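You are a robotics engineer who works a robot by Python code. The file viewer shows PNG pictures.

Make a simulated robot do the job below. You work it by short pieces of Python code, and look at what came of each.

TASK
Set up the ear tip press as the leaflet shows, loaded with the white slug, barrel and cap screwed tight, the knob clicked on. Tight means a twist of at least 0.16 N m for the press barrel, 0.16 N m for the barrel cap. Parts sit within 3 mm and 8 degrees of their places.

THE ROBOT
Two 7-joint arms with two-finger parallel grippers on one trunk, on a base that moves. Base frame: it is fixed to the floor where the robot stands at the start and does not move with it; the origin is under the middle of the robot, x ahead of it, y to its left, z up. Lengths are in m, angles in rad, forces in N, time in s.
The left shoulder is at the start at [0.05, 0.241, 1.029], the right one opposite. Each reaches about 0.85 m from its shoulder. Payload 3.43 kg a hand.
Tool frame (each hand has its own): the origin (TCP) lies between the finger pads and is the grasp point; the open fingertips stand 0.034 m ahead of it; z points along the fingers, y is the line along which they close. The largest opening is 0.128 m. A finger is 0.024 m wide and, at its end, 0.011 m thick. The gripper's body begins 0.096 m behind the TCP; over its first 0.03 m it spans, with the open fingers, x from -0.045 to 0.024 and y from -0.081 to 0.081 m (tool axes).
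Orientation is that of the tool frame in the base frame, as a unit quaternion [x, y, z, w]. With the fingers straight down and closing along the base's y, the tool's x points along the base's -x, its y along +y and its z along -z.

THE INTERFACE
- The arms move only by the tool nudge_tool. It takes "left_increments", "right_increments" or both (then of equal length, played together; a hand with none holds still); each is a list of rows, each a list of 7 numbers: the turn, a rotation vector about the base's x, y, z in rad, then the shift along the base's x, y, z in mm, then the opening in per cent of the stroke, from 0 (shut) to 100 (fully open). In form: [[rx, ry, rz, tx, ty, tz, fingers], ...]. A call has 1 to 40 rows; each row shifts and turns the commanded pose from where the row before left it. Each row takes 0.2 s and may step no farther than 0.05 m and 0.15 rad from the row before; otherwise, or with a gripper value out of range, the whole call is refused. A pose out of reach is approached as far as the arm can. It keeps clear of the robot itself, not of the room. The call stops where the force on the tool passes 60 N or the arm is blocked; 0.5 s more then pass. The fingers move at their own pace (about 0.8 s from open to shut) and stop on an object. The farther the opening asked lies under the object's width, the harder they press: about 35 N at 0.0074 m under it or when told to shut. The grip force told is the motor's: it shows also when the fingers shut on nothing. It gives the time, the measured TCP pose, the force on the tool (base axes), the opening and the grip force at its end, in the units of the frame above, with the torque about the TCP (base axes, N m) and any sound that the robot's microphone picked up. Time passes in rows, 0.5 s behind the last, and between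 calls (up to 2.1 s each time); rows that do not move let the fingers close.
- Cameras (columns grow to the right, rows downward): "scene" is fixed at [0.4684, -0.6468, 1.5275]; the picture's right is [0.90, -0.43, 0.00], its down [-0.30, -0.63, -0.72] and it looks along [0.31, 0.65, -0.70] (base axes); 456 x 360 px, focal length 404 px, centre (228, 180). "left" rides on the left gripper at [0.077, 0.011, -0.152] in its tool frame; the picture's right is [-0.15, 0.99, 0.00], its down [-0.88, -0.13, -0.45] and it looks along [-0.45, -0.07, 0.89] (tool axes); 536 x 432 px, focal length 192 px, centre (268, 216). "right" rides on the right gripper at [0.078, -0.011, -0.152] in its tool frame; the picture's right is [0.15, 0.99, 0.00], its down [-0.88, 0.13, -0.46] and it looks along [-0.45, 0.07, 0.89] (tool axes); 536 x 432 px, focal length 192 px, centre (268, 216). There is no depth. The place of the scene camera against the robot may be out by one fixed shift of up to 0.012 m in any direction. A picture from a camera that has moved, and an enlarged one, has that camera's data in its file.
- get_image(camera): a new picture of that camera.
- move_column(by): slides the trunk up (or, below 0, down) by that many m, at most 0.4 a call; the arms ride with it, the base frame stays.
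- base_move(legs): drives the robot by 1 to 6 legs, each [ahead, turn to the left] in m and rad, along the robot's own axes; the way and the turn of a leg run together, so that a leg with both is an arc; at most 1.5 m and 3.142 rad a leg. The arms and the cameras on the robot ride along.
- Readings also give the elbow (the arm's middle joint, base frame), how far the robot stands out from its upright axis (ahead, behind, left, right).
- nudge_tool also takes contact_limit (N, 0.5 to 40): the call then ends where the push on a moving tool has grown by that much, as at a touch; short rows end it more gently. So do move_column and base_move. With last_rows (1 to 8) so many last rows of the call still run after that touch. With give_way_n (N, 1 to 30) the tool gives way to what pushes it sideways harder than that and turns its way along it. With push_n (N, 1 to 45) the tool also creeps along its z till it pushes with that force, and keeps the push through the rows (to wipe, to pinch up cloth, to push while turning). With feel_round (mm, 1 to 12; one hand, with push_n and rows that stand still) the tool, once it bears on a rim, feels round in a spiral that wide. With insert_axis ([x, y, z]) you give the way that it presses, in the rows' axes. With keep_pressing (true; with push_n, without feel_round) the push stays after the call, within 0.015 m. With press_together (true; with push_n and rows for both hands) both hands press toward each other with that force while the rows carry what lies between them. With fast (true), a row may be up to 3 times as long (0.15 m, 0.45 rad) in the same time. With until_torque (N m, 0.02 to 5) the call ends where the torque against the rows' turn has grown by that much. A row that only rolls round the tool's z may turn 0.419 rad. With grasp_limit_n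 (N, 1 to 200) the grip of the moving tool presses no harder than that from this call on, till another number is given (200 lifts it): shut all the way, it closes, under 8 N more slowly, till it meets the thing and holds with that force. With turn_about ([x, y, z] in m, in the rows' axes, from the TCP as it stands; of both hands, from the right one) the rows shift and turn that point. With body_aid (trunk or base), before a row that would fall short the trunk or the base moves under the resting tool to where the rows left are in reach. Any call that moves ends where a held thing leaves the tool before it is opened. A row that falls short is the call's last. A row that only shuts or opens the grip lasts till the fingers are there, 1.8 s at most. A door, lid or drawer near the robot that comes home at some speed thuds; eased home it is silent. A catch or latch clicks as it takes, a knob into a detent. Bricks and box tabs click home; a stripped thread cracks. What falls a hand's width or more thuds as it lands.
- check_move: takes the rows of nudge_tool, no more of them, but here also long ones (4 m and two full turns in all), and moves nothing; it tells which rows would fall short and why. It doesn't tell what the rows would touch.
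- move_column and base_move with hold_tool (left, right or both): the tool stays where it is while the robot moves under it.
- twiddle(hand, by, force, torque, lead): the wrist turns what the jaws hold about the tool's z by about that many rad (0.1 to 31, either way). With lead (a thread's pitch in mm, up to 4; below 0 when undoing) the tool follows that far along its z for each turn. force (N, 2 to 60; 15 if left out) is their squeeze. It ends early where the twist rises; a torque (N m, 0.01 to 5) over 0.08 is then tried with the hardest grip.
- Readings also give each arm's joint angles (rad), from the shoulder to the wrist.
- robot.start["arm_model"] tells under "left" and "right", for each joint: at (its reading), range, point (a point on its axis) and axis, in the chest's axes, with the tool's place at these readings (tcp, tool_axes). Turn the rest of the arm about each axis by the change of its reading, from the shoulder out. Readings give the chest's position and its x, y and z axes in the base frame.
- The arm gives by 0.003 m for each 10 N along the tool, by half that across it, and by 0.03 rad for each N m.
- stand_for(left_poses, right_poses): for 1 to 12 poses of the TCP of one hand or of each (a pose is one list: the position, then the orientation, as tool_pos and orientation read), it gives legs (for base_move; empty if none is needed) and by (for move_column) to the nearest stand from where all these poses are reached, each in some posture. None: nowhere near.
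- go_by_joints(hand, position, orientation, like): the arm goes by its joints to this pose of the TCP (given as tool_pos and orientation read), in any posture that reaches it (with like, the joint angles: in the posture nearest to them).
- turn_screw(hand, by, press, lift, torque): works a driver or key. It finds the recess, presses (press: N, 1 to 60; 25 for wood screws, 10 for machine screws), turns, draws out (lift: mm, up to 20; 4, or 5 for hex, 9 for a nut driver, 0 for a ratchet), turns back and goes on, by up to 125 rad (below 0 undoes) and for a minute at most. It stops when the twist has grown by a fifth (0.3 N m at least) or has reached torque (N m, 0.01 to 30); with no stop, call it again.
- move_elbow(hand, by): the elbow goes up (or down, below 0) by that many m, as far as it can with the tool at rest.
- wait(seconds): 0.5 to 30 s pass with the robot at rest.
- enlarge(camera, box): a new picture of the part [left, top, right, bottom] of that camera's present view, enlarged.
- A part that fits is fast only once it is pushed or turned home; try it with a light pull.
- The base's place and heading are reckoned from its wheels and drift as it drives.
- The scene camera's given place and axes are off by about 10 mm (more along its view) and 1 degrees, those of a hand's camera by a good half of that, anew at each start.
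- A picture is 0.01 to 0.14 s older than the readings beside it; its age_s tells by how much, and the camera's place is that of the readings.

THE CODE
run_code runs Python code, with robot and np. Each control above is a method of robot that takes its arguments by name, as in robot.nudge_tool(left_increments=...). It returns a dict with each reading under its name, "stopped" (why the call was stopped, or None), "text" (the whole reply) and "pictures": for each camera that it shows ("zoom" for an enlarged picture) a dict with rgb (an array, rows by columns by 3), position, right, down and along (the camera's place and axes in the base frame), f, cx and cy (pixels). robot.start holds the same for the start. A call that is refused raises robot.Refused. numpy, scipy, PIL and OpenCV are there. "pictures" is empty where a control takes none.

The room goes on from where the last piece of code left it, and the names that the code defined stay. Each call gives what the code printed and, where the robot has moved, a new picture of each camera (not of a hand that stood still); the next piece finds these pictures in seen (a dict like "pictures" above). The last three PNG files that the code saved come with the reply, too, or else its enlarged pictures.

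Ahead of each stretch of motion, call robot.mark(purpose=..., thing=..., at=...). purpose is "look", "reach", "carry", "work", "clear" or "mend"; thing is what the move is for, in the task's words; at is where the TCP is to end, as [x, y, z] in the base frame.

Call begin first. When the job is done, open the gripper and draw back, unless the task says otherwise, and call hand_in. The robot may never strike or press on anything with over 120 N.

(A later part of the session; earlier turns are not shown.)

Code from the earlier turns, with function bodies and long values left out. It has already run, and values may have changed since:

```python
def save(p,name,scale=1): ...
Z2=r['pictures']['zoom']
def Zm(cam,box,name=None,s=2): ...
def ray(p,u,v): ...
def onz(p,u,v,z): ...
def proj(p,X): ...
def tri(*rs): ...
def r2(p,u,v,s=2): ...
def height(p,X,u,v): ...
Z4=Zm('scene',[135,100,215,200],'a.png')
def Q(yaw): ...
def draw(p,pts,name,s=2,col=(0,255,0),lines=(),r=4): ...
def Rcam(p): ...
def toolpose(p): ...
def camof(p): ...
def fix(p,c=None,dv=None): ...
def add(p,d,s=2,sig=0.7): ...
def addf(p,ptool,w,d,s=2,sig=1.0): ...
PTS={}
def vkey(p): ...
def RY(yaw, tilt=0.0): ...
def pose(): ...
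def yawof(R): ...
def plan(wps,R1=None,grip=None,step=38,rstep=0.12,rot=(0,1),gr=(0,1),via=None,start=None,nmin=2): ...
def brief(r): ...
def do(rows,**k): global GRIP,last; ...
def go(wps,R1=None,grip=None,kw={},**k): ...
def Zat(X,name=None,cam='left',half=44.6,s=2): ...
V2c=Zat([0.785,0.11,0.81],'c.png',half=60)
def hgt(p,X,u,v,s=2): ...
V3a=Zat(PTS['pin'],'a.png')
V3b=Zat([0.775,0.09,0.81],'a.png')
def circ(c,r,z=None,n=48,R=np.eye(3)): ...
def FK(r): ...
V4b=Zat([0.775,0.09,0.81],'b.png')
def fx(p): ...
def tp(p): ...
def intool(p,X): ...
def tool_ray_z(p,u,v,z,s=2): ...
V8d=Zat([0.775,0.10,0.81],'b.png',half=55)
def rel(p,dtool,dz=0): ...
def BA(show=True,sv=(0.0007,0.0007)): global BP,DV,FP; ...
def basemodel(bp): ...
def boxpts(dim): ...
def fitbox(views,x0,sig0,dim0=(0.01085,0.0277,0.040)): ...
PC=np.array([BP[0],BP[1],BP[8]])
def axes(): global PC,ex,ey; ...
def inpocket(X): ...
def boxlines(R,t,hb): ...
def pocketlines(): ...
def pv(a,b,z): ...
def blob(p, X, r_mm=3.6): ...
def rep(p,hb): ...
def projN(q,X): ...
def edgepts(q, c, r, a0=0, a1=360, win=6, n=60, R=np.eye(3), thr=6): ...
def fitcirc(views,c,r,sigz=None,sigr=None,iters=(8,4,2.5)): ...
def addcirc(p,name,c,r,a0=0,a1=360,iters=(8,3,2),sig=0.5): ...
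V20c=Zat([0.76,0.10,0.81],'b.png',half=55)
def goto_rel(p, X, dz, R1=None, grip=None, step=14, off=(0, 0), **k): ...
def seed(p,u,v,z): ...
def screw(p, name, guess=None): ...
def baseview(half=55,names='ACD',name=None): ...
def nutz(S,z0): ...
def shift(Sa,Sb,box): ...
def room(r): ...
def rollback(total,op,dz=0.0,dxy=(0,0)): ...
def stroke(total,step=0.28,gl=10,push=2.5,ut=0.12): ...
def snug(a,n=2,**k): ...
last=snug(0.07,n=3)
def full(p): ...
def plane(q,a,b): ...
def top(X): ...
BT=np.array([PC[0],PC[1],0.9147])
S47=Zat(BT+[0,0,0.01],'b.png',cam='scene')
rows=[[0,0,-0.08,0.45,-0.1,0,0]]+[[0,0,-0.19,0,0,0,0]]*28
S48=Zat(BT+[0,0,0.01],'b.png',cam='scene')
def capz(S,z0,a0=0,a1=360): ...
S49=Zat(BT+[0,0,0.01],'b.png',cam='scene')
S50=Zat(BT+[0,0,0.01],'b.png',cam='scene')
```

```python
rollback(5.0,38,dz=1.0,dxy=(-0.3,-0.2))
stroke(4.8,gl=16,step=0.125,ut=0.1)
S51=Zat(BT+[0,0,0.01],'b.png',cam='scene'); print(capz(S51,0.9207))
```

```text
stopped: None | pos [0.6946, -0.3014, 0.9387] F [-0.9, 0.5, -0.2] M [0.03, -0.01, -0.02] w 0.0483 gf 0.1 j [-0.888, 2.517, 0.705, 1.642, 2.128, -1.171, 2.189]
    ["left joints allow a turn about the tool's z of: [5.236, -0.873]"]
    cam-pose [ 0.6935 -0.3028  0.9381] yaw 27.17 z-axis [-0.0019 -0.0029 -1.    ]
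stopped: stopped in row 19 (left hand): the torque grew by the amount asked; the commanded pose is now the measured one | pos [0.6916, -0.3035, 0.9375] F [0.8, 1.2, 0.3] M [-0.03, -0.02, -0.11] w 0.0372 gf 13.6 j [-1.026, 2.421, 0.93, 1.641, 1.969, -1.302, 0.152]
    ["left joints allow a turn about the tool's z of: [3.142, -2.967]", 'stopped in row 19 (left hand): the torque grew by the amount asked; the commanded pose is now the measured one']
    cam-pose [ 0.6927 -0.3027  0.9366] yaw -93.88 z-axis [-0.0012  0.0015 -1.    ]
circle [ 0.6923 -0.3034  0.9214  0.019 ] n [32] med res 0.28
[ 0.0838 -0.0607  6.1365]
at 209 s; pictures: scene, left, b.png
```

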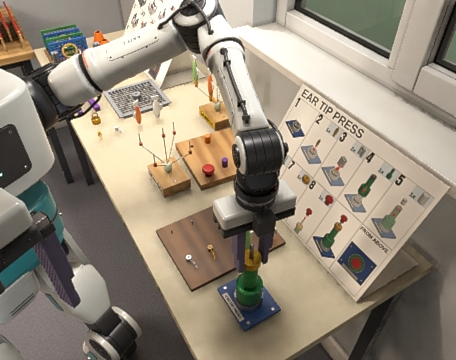

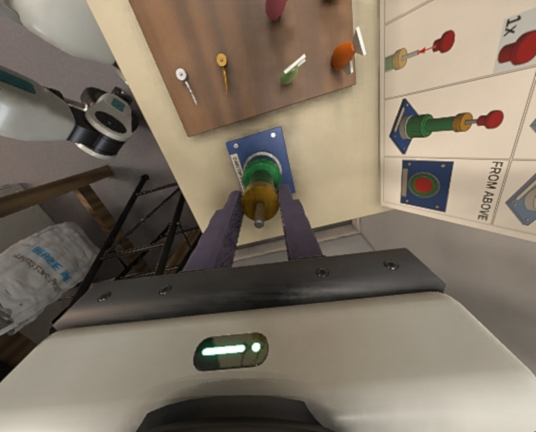

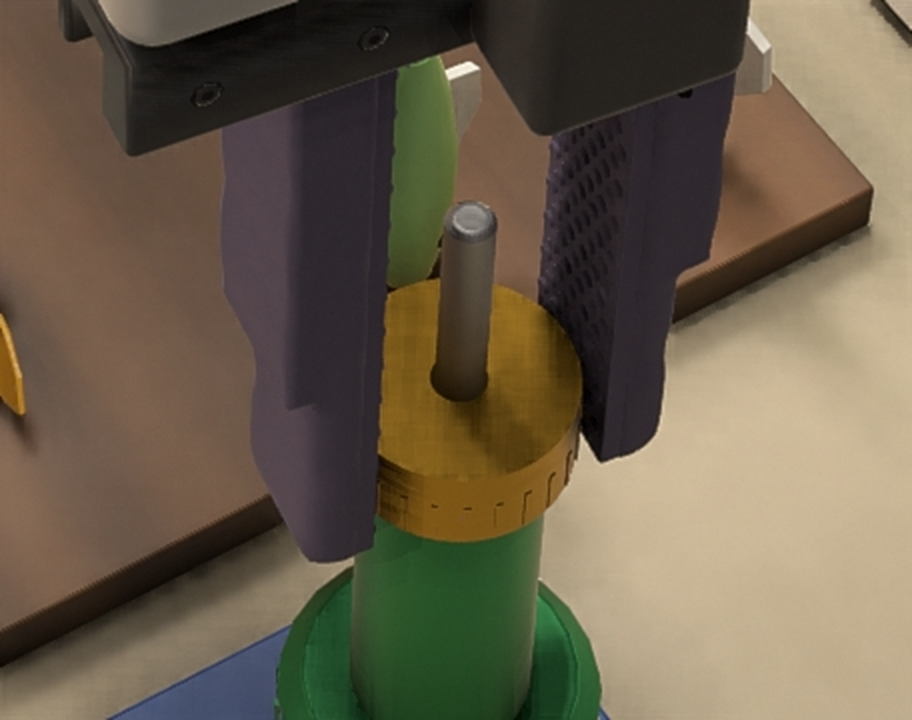

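```python
last=snug(0.14,n=4,grasp_limit_n=22)
for i in range(3):
    if last['left_moment'][2]>=0.245: break
    last=snug(0.05)
```

```text
Mz [0.01, -0.02, 0.26] F [1.1, 0.4, 0.4] j7 0.026 yaw -101.14 gf 20.2 ['left_mean force: [0.26, 0.6, -0.01]', 'right_mean force: [-0.58, -0.01, -0.06]']
at 210 s; pictures: scene, left
```

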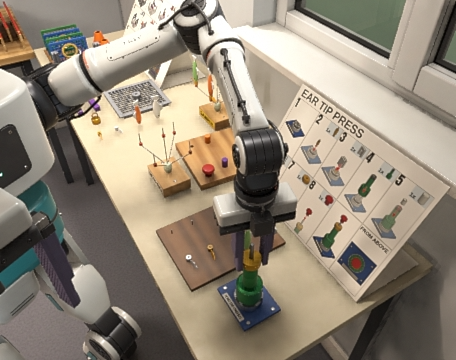

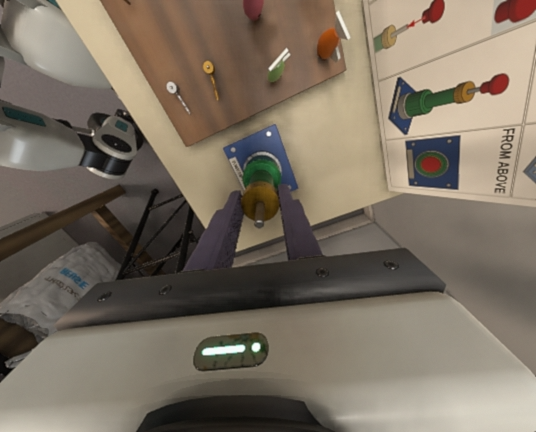

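```python
ms=[robot.wait(seconds=0.5)['left_moment'][2] for _ in range(3)]; print(ms)
kn=fitcirc([(fx(V20c),100,260),(fx(V2c),-90,90),(fx(V3b),-100,0),(fx(V8d),-170,-60),(fix(Z2),20,110)],[0.7755,0.069,0.817],0.017,iters=(10,5,3))
draw(fx(V3b),[],'a.png',lines=[circ(kn[:3],kn[3]),circ(kn[:3],0.009,0.7916)]); 
ZK=Zm('scene',[190,155,228,185]); draw(fix(ZK),[],'b.png',lines=[circ(kn[:3],kn[3]),circ(kn[:3],0.009,0.7916)])
draw(fx(V20c),[],'c.png',lines=[circ(kn[:3],kn[3])])
```

```text
[0.21, 0.19, 0.21]
circle [0.7738 0.0676 0.8172 0.0164] n [58, 60, 60, 60, 60] med res 0.52
at 212 s; pictures: scene, a.png, b.png, c.png
```

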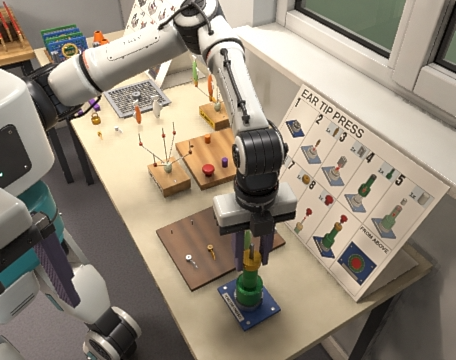

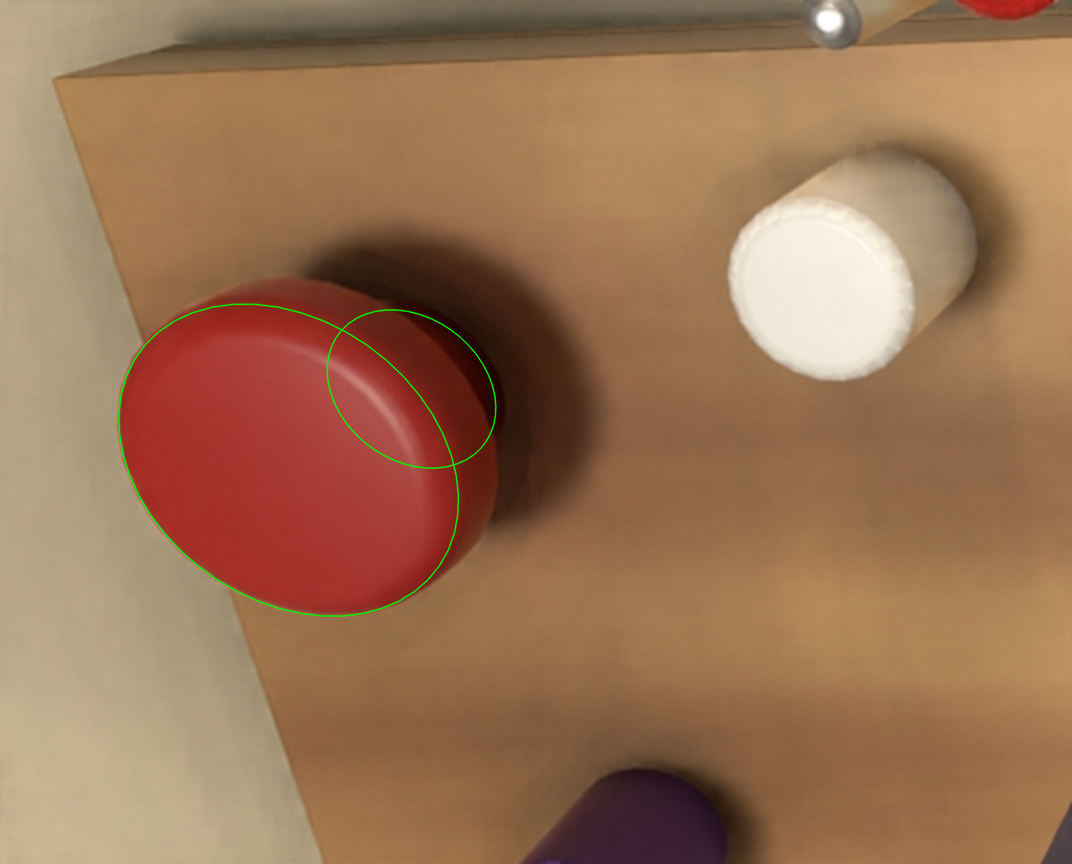

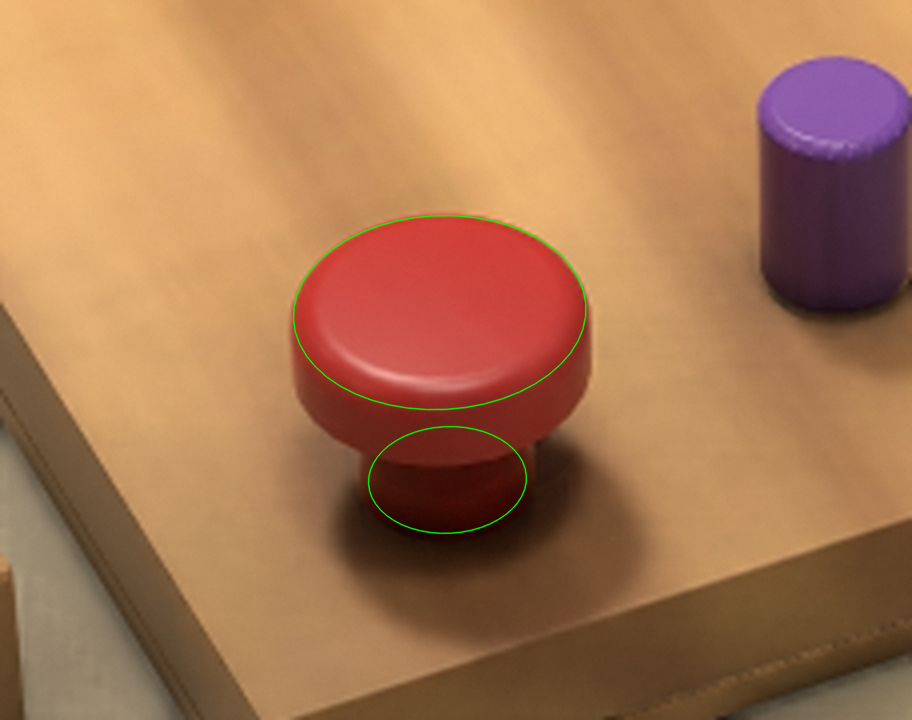

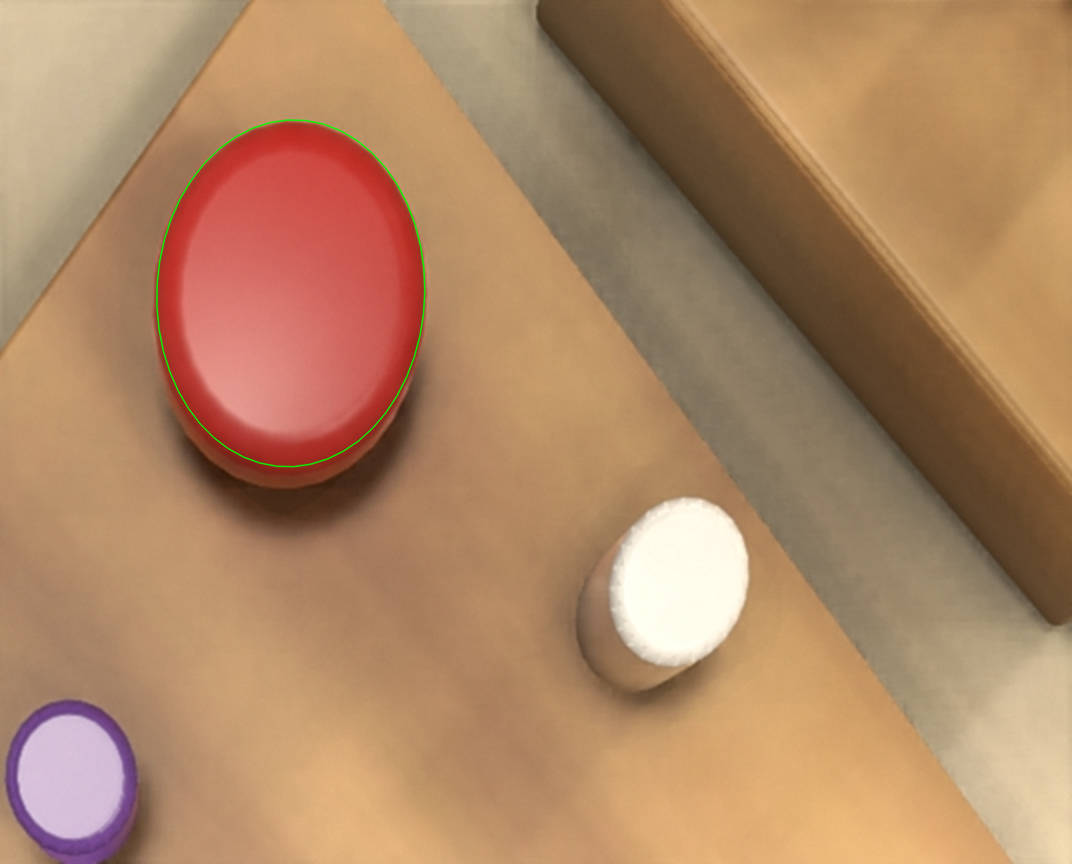

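```python
last=snug(0.085,n=3)
print([robot.wait(seconds=0.5)['left_moment'][2] for _ in range(2)])
```

```text
Mz [0.02, -0.01, 0.25] F [-0.1, 0.3, -0.1] j7 -0.051 yaw -105.82 gf 20.6 ['left_mean force: [-0.11, 0.79, 0.06]', 'right_mean force: [0.23, -0.32, 0.39]']
[0.27, 0.29]
at 214 s; pictures: scene, left
```

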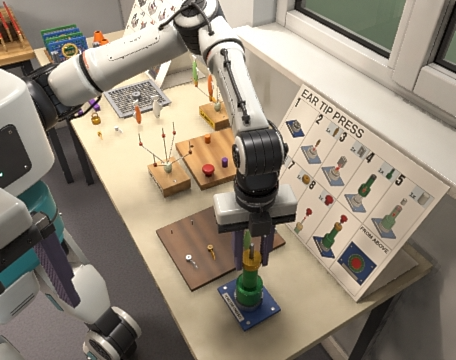

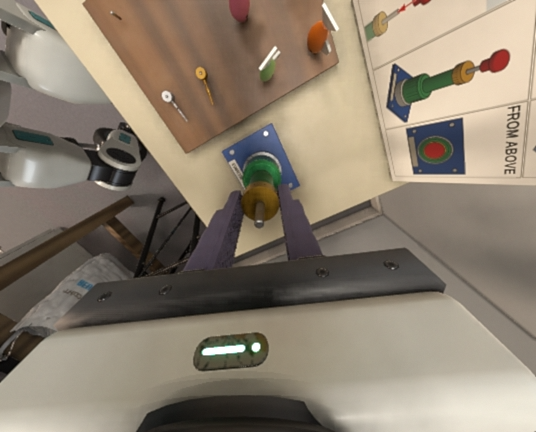

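```python
robot.mark(purpose='clear',thing='barrel cap',at=[PC[0],PC[1],0.937])
do([[0,0,0,0,0,0,38]])
KN=np.array([0.7739,0.0676,0.8172])
robot.mark(purpose='reach',thing='knob',at=[KN[0],KN[1],0.837])
t,R=pose()
go([[t[0],t[1],0.975],[t[0]+0.002,t[1]+0.005,1.008],[0.735,-0.18,1.015],[KN[0]+0.003,0.0,0.975],[KN[0]+0.002,KN[1]-0.003,0.925],[KN[0],KN[1],0.878]],RY(4),grip=38,rot=(0.17,0.72))
print(last['left_elbow'])
V52=Zat(KN,'a.png'); S52=Zat(BT+[0,0,0.015],'b.png',cam='scene'); V52b=Zat([0.677,0.117,0.805],'c.png',half=60)
```

```text
stopped: None | pos [0.6915, -0.3036, 0.9376] F [-0.7, -0.1, 1.1] M [0.02, 0.0, 0.0] w 0.048 gf 0.0 j [-1.038, 2.417, 0.948, 1.641, 1.957, -1.314, -0.059]
    ["left joints allow a turn about the tool's z of: [2.967, -3.142]"]
    cam-pose [ 0.6928 -0.3031  0.9365] yaw -106.24 z-axis [ 0.0007  0.0041 -1.    ]
38 rows
stopped: None | pos [0.7735, 0.0666, 0.8782] F [-0.6, 1.1, -0.4] M [0.02, 0.02, -0.02] w 0.048 gf 0.1 j [-0.983, 0.969, 1.192, 2.217, 1.375, -1.855, 1.199]
    ["left joints allow a turn about the tool's z of: [4.189, -1.745]"]
    cam-pose [0.7742 0.0675 0.8798] yaw 3.89 z-axis [ 0.0054  0.0001 -1.    ]
[0.6302, 0.3214, 1.0332]
at 222 s; pictures: scene, left, a.png, b.png, c.png
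```

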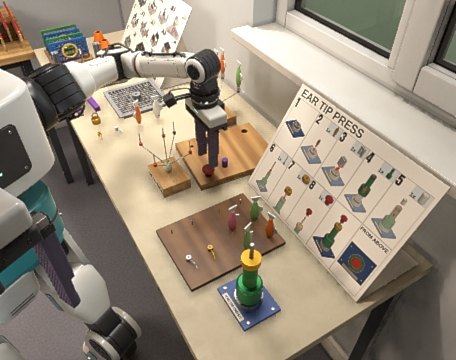

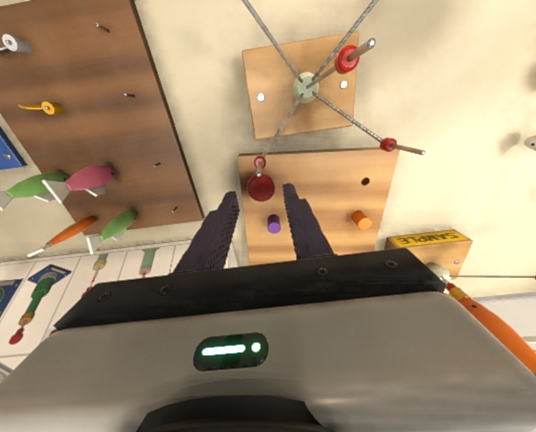

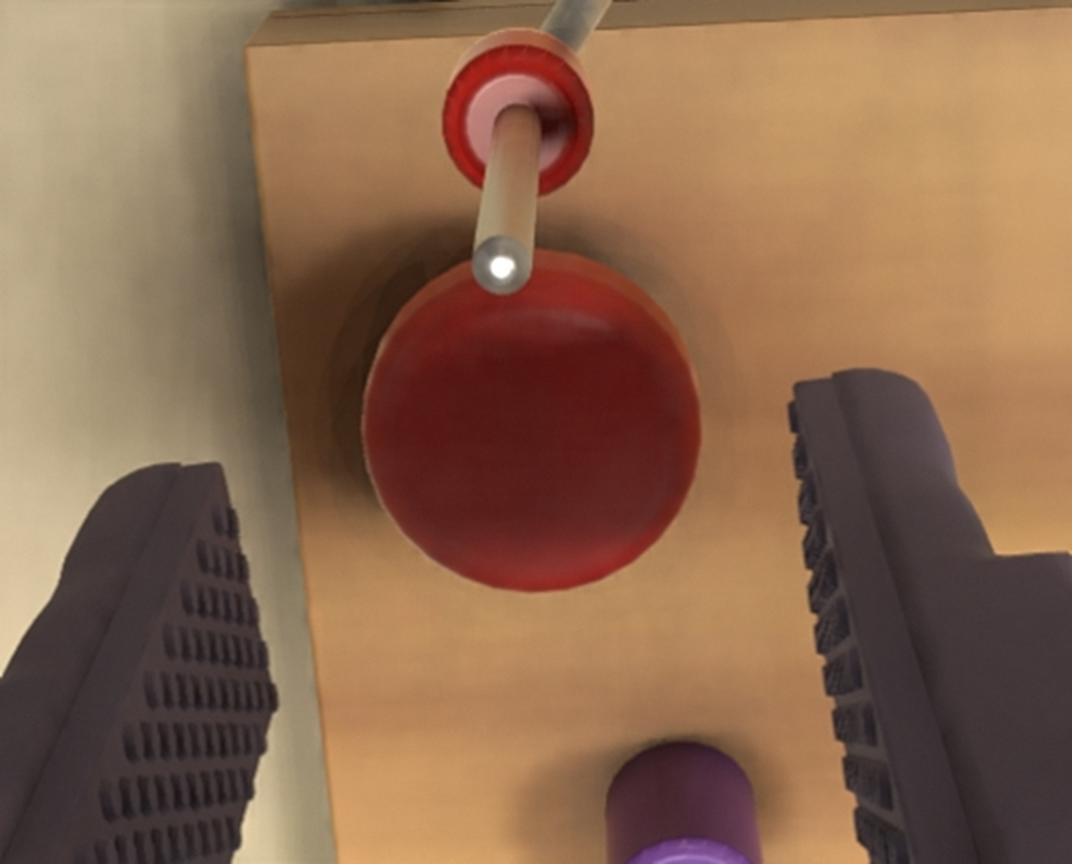

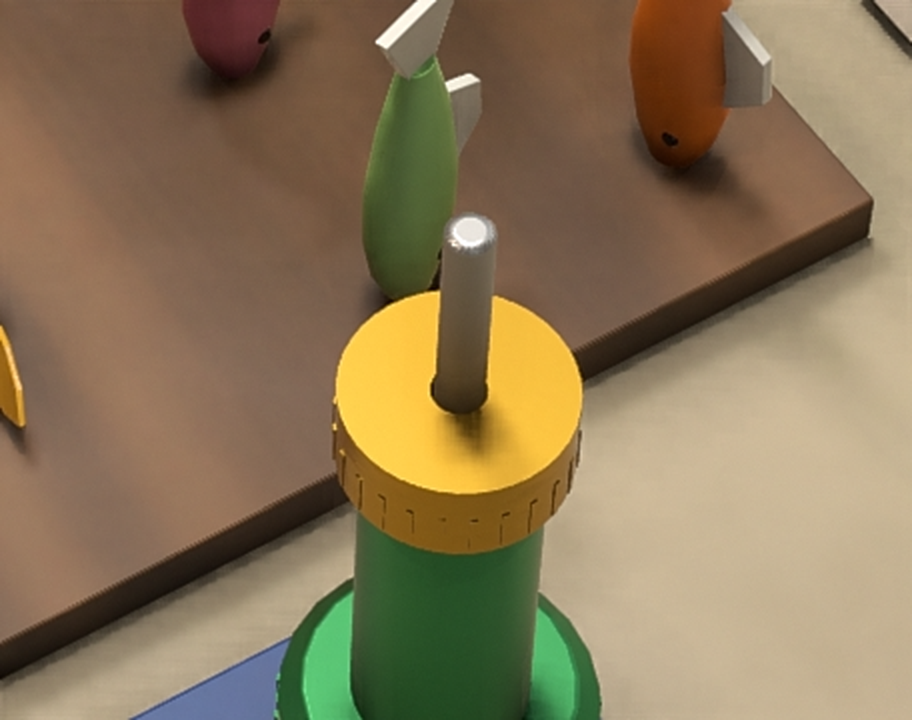

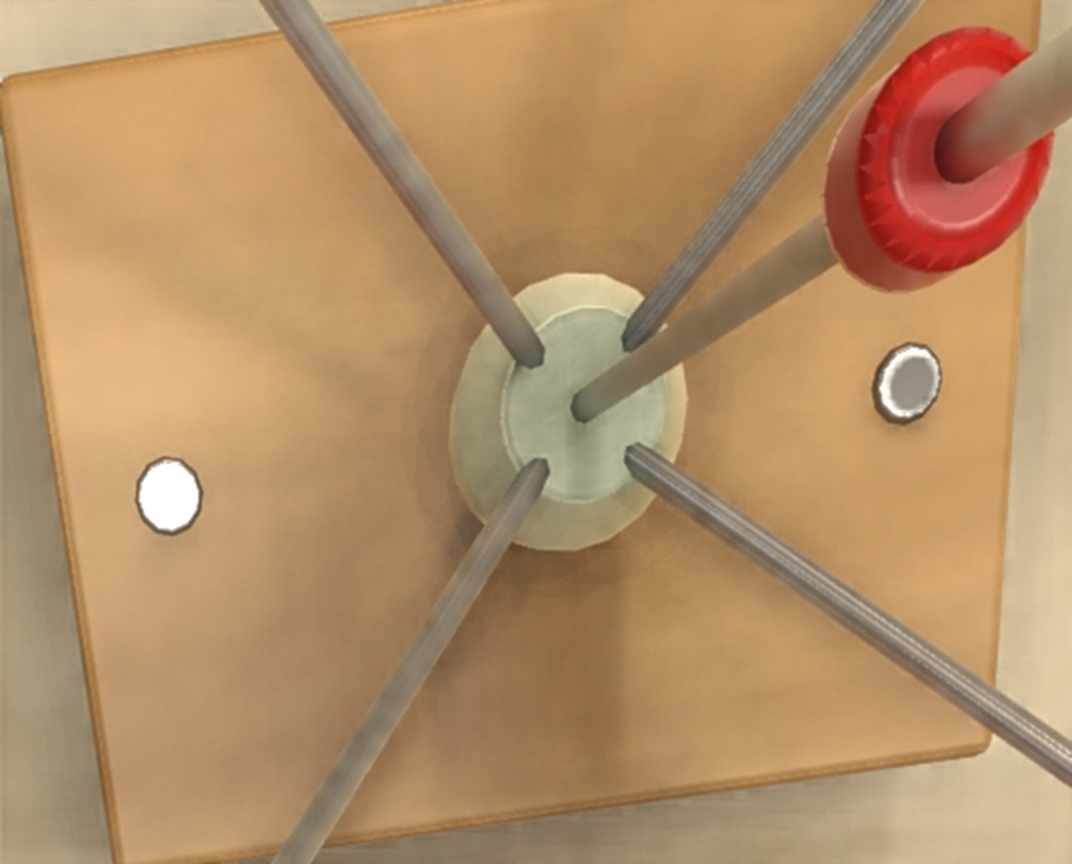

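```python
print('hovering fish top',tri(r2(fix(Z4),172,22),ray(full(V3a),508,66)))
add(V52,{'bnr':(245,45)}); add(V52,{'rigfr':(501,267)},sig=1.5); add(V52b,{'rigscrew':(168,495),'rigscrew2':(908,383)})
s=BA(); axes()
kn=fitcirc([(fx(V20c),100,260),(fx(V2c),-90,90),(fx(V3b),-100,0),(fx(V8d),-170,-60),(fix(ZK),20,110),(fx(V52),-70,80),(fx(V4b),-100,-10)],KN,0.0164,iters=(4,3,2))
print(intool(V52,kn[:3]))
zc=tp(V52)[1][2]
goto_rel(V52,kn[:3],0.837-zc,RY(4),grip=38,rot=(0,0.5)); print(last['left_elbow'])
V53=Zat(KN,'a.png')
x=fitcirc([(fx(V53),-60,70)],kn[:3],kn[3],sigz=0.0002,sigr=0.00005,iters=(12,4,2)); print(intool(V53,x[:3]))
draw(fx(V53),[],'a.png',lines=[circ(x[:3],kn[3])])
```

```text
hovering fish top (array([0.6834, 0.4005, 0.8584]), [0.00011731852411784544, 0.00011731852411754768])
left [-0.0014  0.0143 -0.0027  0.0048  0.0035 -0.0033] fp [-0.0004  0.0008  0.    ] rms 0.51
BP [ 0.6924 -0.303   0.0592  0.03    0.046   0.7777  0.0112  0.0143  0.8027  0.7931] yaw 3.3918445852773833
  big m2a left (209.5, 276.5) [-0.859   2.1268]
  big D left (116.5, 138.5) [-0.2998  2.4931]
circle [0.7738 0.0676 0.8172 0.0164] n [60, 60, 60, 55, 60, 60, 45] med res 0.62
[0.0001 0.0001 0.0621]
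4 rows
stopped: None | pos [0.7736, 0.0667, 0.8356] F [-0.2, 0.0, 0.7] M [0.01, 0.0, -0.03] w 0.048 gf 0.1 j [-0.951, 0.925, 1.04, 2.196, 1.264, -1.765, 1.168]
    ["left joints allow a turn about the tool's z of: [4.189, -1.92]"]
    cam-pose [0.774  0.0668 0.8367] yaw 3.87 z-axis [ 0.0082  0.0008 -1.    ]
[0.621, 0.3205, 1.0187]
circle [0.7736 0.067  0.8172 0.0162] n [60] med res 0.34
[0.0006 0.0003 0.0195]
at 223 s; pictures: scene, left, a.png
```

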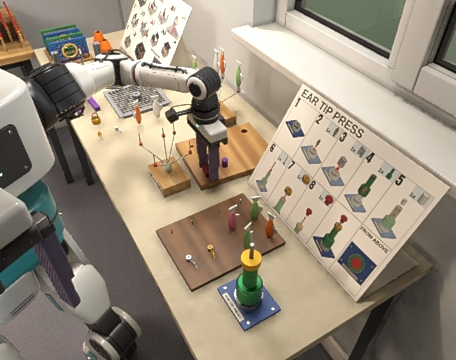

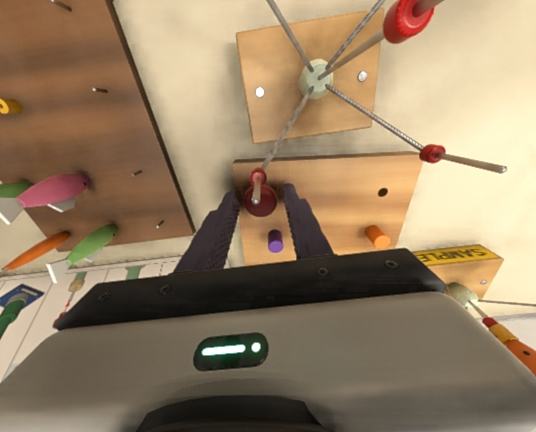

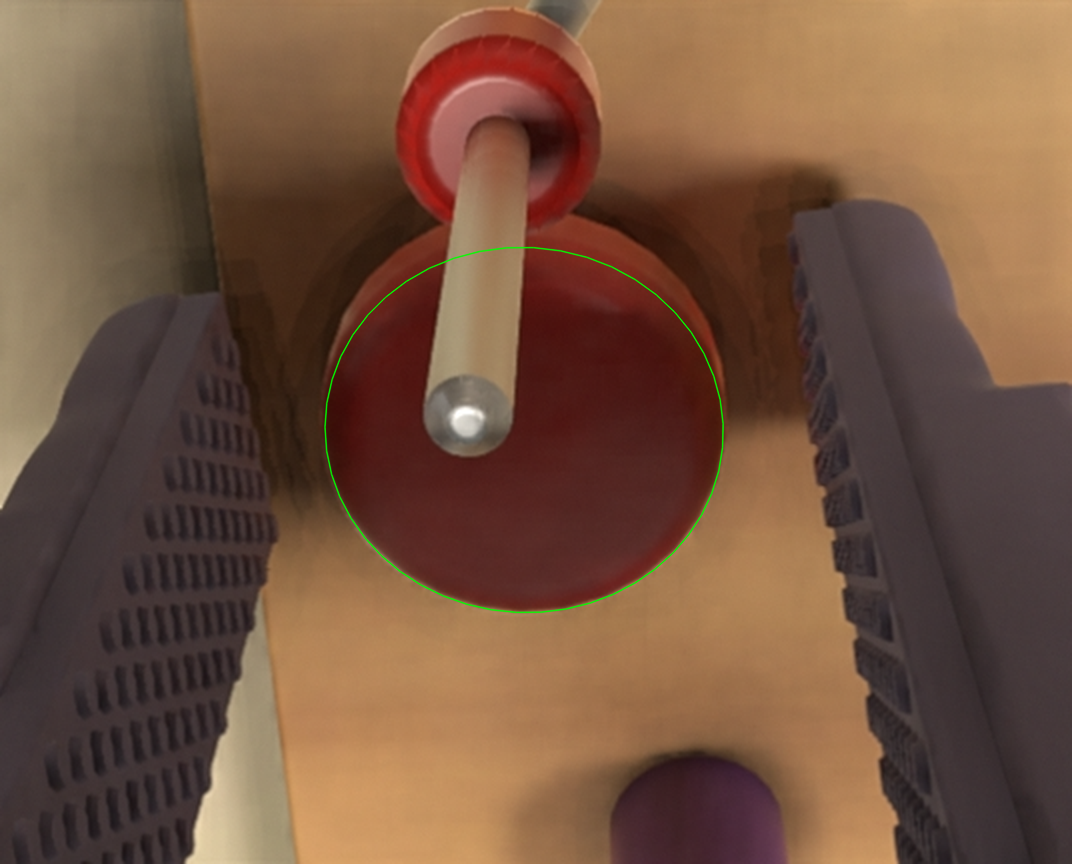

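```python
do([[0,0.003,0,-0.3,0.3,0,31],[0,0,0,0,0,0,0],[0,0,0,0,0,0,0]],grasp_limit_n=200)
V54=Zat(KN,'c.png'); V54b=Zat([0.677,0.117,0.805],half=70)
x=fitcirc([(fx(V54),-50,60)],kn[:3],kn[3],sigz=0.0002,sigr=0.00005,iters=(12,4,2)); kt_t=intool(V54,x[:3]); kb_t=kt_t+tp(V54)[0].T@np.array([0,0,-0.0256]); print(kt_t,kb_t)
robot.mark(purpose='carry',thing='knob',at=[PC[0],PC[1],0.992])
t,R=pose(); T=np.array([PC[0],PC[1],0.968])-RY(4).apply(kb_t)
go([[t[0]+0.001,t[1],0.87],[t[0]+0.005,t[1]-0.008,0.93],[0.775,-0.03,0.995],[0.735,-0.19,1.035],[T[0]+0.005,T[1]+0.018,1.037],T],RY(4),grip=0)
V55=Zat(BT+[0,0,0.035],'a.png'); S55=Zat(BT+[0,0,0.045],'b.png',cam='scene'); V55b=Zat([PC[0],PC[1],0.78])
```

```text
stopped: None | pos [0.7738, 0.0668, 0.8358] F [0.5, 0.1, 0.0] M [0.02, 0.01, 0.02] w 0.032 gf 35.4 j [-0.949, 0.925, 1.042, 2.187, 1.276, -1.766, 1.159]
    ["left joints allow a turn about the tool's z of: [4.189, -1.92]"]
    cam-pose [0.7737 0.0677 0.8367] yaw 3.76 z-axis [-0.0043 -0.0021 -1.    ]
circle [0.7735 0.0676 0.8172 0.0162] n [60] med res 0.03
[ 0.0002 -0.      0.0195] [0.0001 0.     0.0451]
20 rows
stopped: None | pos [0.693, -0.3022, 1.011] F [-0.2, 0.4, 0.0] M [0.01, 0.0, -0.03] w 0.032 gf 34.9 j [-0.96, 2.412, 1.059, 1.58, 2.007, -1.501, 1.848]
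    ["left joints allow a turn about the tool's z of: [4.887, -1.222]"]
    cam-pose [ 0.6922 -0.3043  1.0122] yaw 4.34 z-axis [ 0.0042  0.0009 -1.    ]
at 229 s; pictures: scene, left, c.png, a.png, b.png
```

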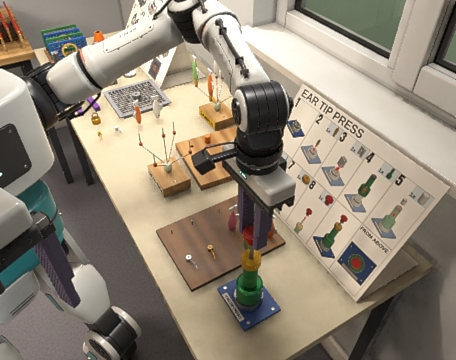

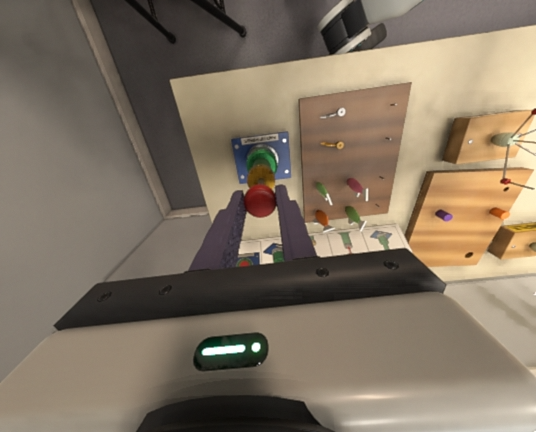

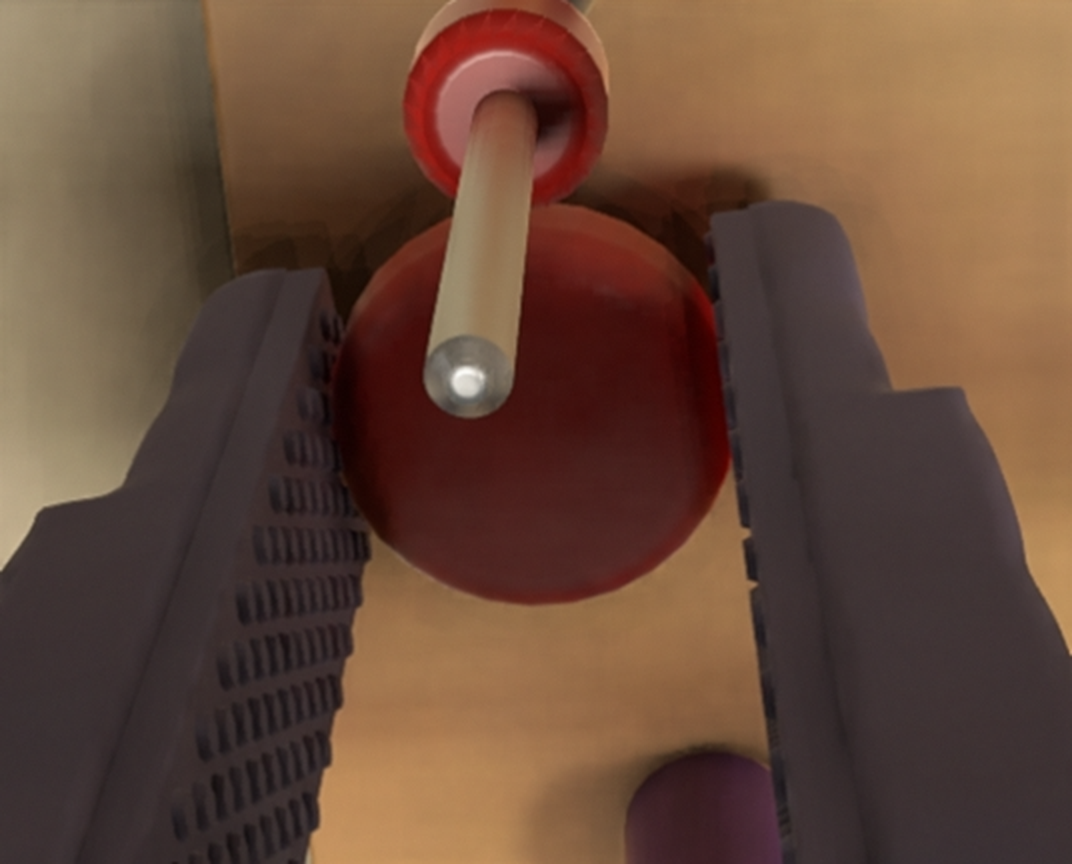

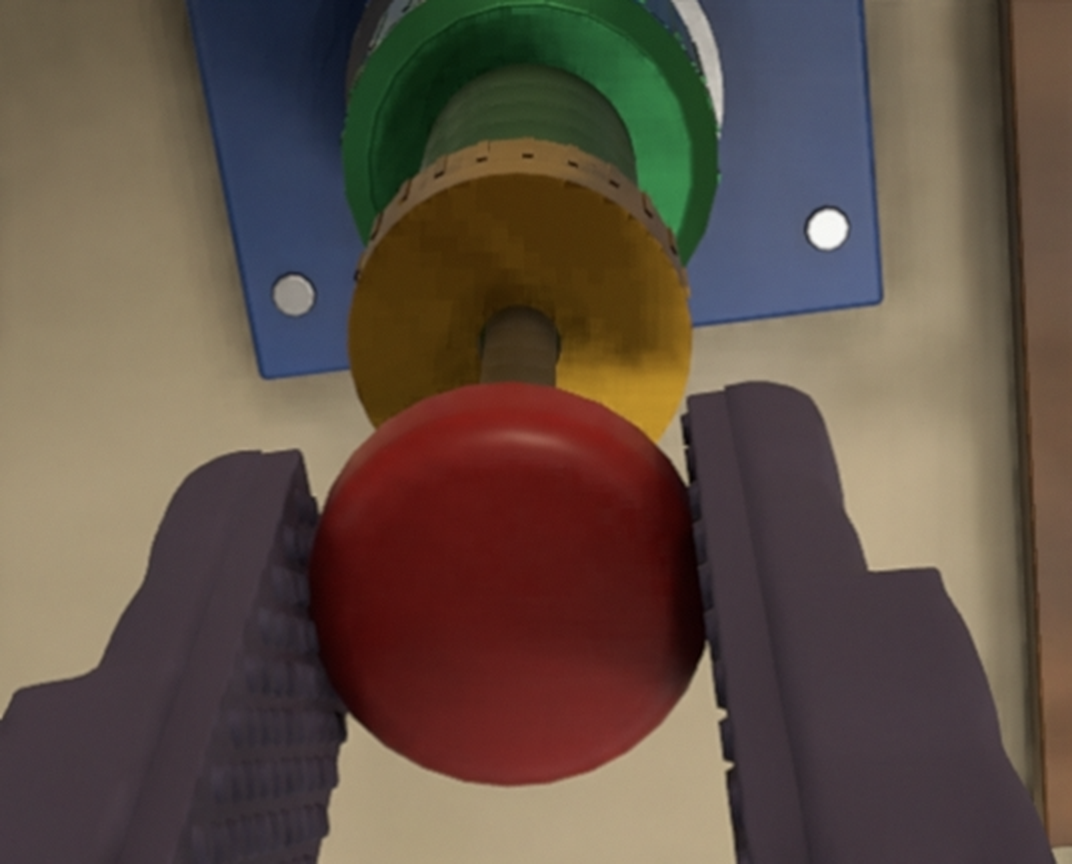

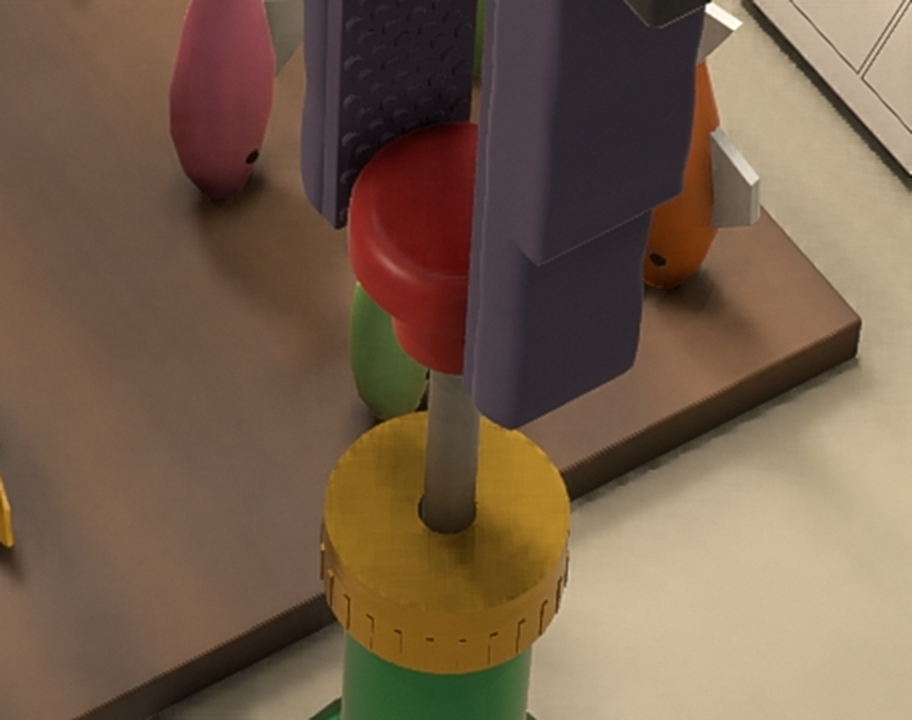

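```python
print(pose())
```

```text
(array([ 0.6922, -0.3043,  1.0122]), Rotation.from_matrix(array([[-0.9971, -0.0757,  0.0042],
                            [-0.0757,  0.9971,  0.0009],
                            [-0.0043,  0.0006, -1.    ]])))
at 229 s; pictures: none, as the robot has not moved
```

```python
print([k for k in PTS])
d={}
for n in 'BC':
    d[n]=screw(V55,n); print(n,d[n])
for n in 'AD':
    print(n,proj(fx(V55),PTS[n])*2, proj(fx(V55b),PTS[n])*2)
save(V55,'v55.png',2); save(V55b,'v55b.png',2); save(S55,'s55.png',2)
print(vkey(V55)==vkey(V55b))
```

```text
['A', 'B', 'C', 'D', 'bnr', 'cap', 'fl', 'fr', 'm1a', 'm1a0', 'm1b', 'm1b0', 'm1c', 'm1d', 'm2a', 'm2c', 'nl', 'purple', 'rigfr', 'white', 'bnl', 'lbl', 'm2a0', 'm2b', 'm2c0', 'm2d', 'nr', 'orange', 'pin', 'rigfl', 'rigscrew', 'fo1', 'fo2', 'rigc', 'rignr', 'rod', 'ss1', 'ss2', 'rigscrew2', 'hole', 'barrel', 'bfr', 'm1c0', 'pin2', 'pin3', 'm2d0']
circle [ 0.7191 -0.2572  0.7777  0.0033] n [60] med res 0.03
B (np.float64(827.8089245736126), np.float64(229.44193752350554))
circle [ 0.7246 -0.349   0.7777  0.0034] n [60] med res 0.07
C (np.float64(293.9833518314064), np.float64(295.4253282453136))
A [ 811.188  -141.9441] [799.188  207.4559]
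D [237.6714 -67.4477] [225.6714 281.9523]
True
at 229 s; pictures: v55.png, v55b.png, s55.png
```

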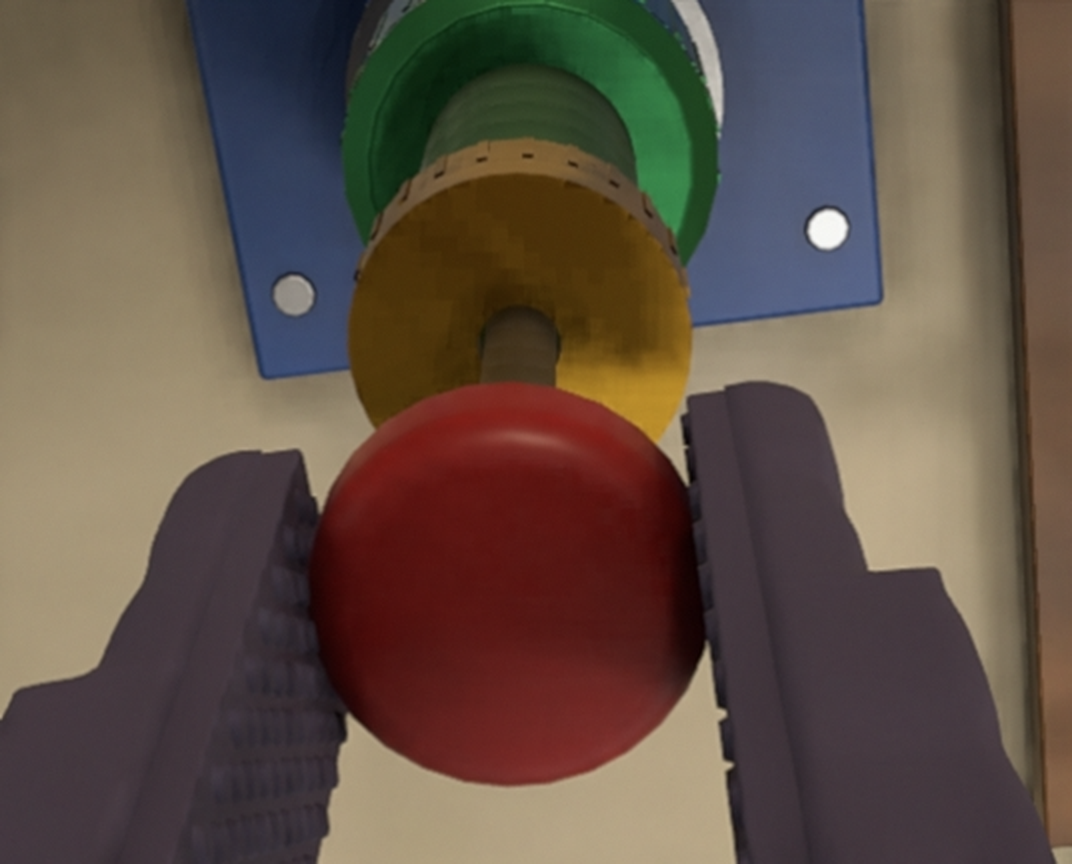

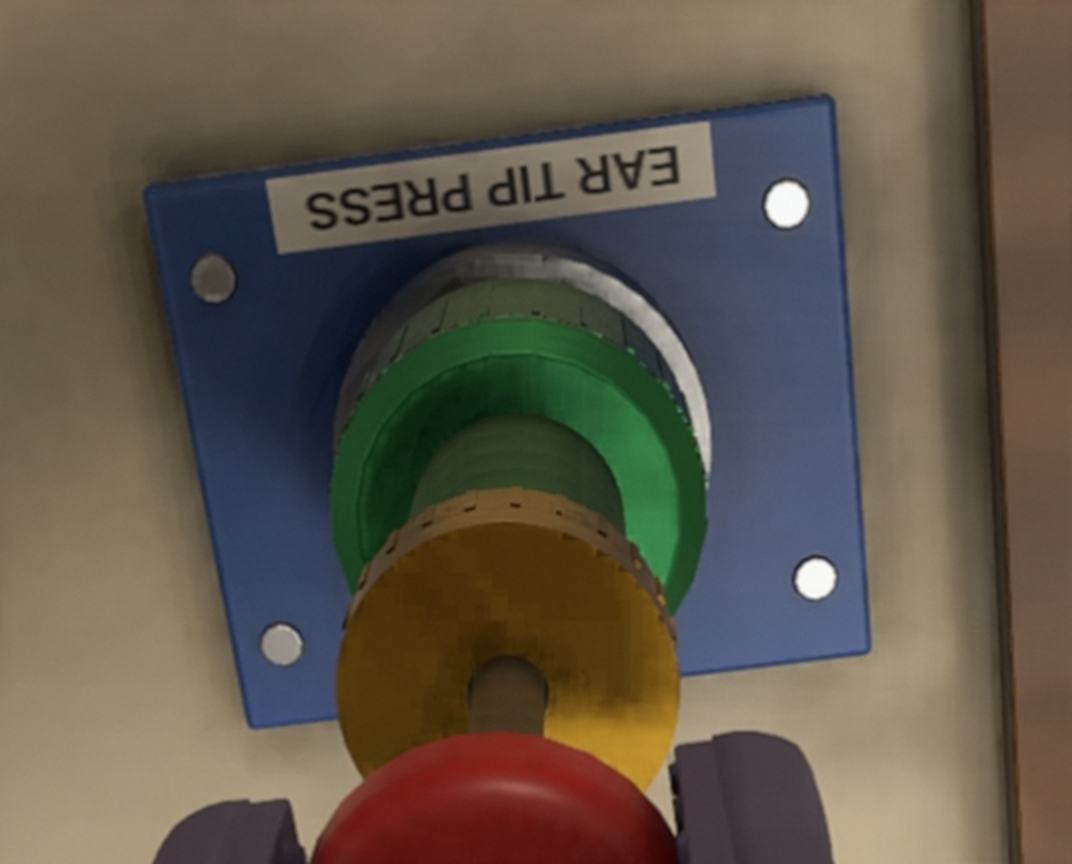

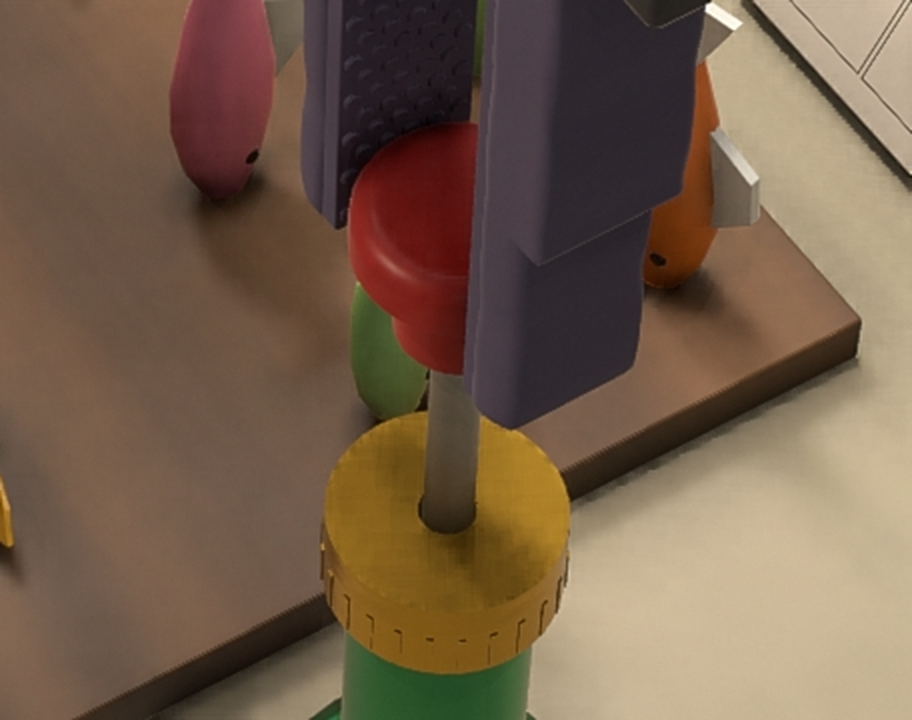

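```python
add(V55,d)
d2={'A':screw(V55b,'A',(787,204)),'D':screw(V55b,'D',(213,278))}; print(d2)
add(V55b,d2)
BA(); axes()
R_,t_=tp(V55)
print('stem bottom',top(t_+R_@kb_t),'head',top(t_+R_@kt_t),'PC',PC)
# rod edges in hand view and scene view
q=fx(V55)
for z in (0.921,0.935,0.96):
    X=PC.copy(); X[2]=z; print(z,proj(q,X)*2, proj(fx(S55),X)*2)
print('stem in scene',proj(fx(S55),t_+R_@kb_t)*2,'head',proj(fx(S55),t_+R_@kt_t)*2)
print('head in hand',proj(q,t_+R_@kt_t)*2)
```

```text
circle [ 0.6591 -0.2608  0.7777  0.0033] n [60] med res 0.02
circle [ 0.6646 -0.3527  0.7777  0.0034] n [60] med res 0.05
{'A': (np.float64(786.9771451884632), np.float64(204.54287488830107)), 'D': (np.float64(213.17746087812344), np.float64(279.4117157715217))}
left [-0.0014  0.0144 -0.0026  0.0048  0.0035 -0.0034] fp [-0.0004  0.0008  0.    ] rms 0.5
BP [ 0.6924 -0.3031  0.0592  0.03    0.046   0.7776  0.0112  0.0143  0.8027  0.793 ] yaw 3.3935492821585513
  big m2a left (209.5, 276.5) [-0.8635  2.1335]
  big D left (116.5, 138.5) [-0.325   2.4884]
stem bottom [ 0.3929  0.5156 52.4507] head [ 0.1679  0.439  78.0496] PC [ 0.6924 -0.3031  0.8027]
0.921 [520.3792 346.947 ] [446.4124 508.9835]
0.935 [517.9456 387.3332] [449.9504 454.2594]
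0.96 [512.9164 470.7959] [456.502  352.9235]
stem in scene [458.7648 319.5872] head [464.8873 210.1698]
head in hand [510.1132 610.712 ]
at 229 s; pictures: none, as the robot has not moved
```

```python
robot.mark(purpose='carry',thing='knob',at=[0.6924,-0.3040,0.992])
rows=[[0,0,0]+pv(-0.1,-0.4,-3)+[0]]+[[0,0,0,0,0,-2,0]]*11
do(rows,contact_limit=4)
print(last['text'])
S56=Zat(np.array([PC[0],PC[1],0.95]),'s56.png',cam='scene')
```

```text
stopped: stopped in row 12 (left hand): the force on the tool changed by as much as was asked; the commanded pose now lies on the row's line, as far along as the tool got | pos [0.6917, -0.3037, 0.9922] F [-0.3, 0.2, 0.5] M [0.0, 0.02, 0.01] w 0.032 gf 34.5 j [-0.986, 2.412, 1.038, 1.6, 1.99, -1.456, 1.859]
    ["left joints allow a turn about the tool's z of: [4.887, -1.222]", 'heard: snap', "stopped in row 12 (left hand): the force on the tool changed by as much as was asked; the commanded pose now lies on the row's line, as far along as the tool got"]
    cam-pose [ 0.6925 -0.304   0.9931] yaw 4.31 z-axis [ 0.0058  0.0038 -1.    ]
time_s: 231.9
left_tool_pos: [0.6917, -0.3037, 0.9922]
left_orientation: [-0.038, 0.999, 0.001, 0.003]
left_force: [-0.3, 0.2, 0.5]
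left_moment: [0.0, 0.02, 0.01]
left_gripper_width: 0.032
left_grip_force: 34.5
left_joint angles: [-0.986, 2.412, 1.038, 1.6, 1.99, -1.456, 1.859]
left_elbow: [0.7366, -0.0086, 1.2538]
right_tool_pos: [0.3414, -0.4256, 1.1664]
right_orientation: [0.502, 0.865, 0.001, 0.0]
right_force: [-1.0, 0.5, 0.5]
right_moment: [0.02, 0.03, 0.01]
right_gripper_width: 0.1278
right_grip_force: 0.0
right_joint angles: [2.053, 0.435, -1.353, 1.459, -1.143, 2.011, -1.97]
right_elbow: [0.0724, -0.4409, 1.2681]
left joints allow a turn about the tool's z of: [4.887, -1.222]
trunk travel left (down, up): [-0.301, 0.1]
robot x, y, heading: [0.2271, -0.0032, -1.055]
stands out: [0.562, 0.28, 0.508, 0.422]
chest position: [0.23, 0.0007, 1.1304]
chest axes: [[0.4953, -0.8687, 0.0], [0.8687, 0.4953, 0.0], [0.0, 0.0, 1.0]]
heard: snap
stopped in row 12 (left hand): the force on the tool changed by as much as was asked; the commanded pose now lies on the row's line, as far along as the tool got
at 232 s; pictures: scene, left, s56.png
```

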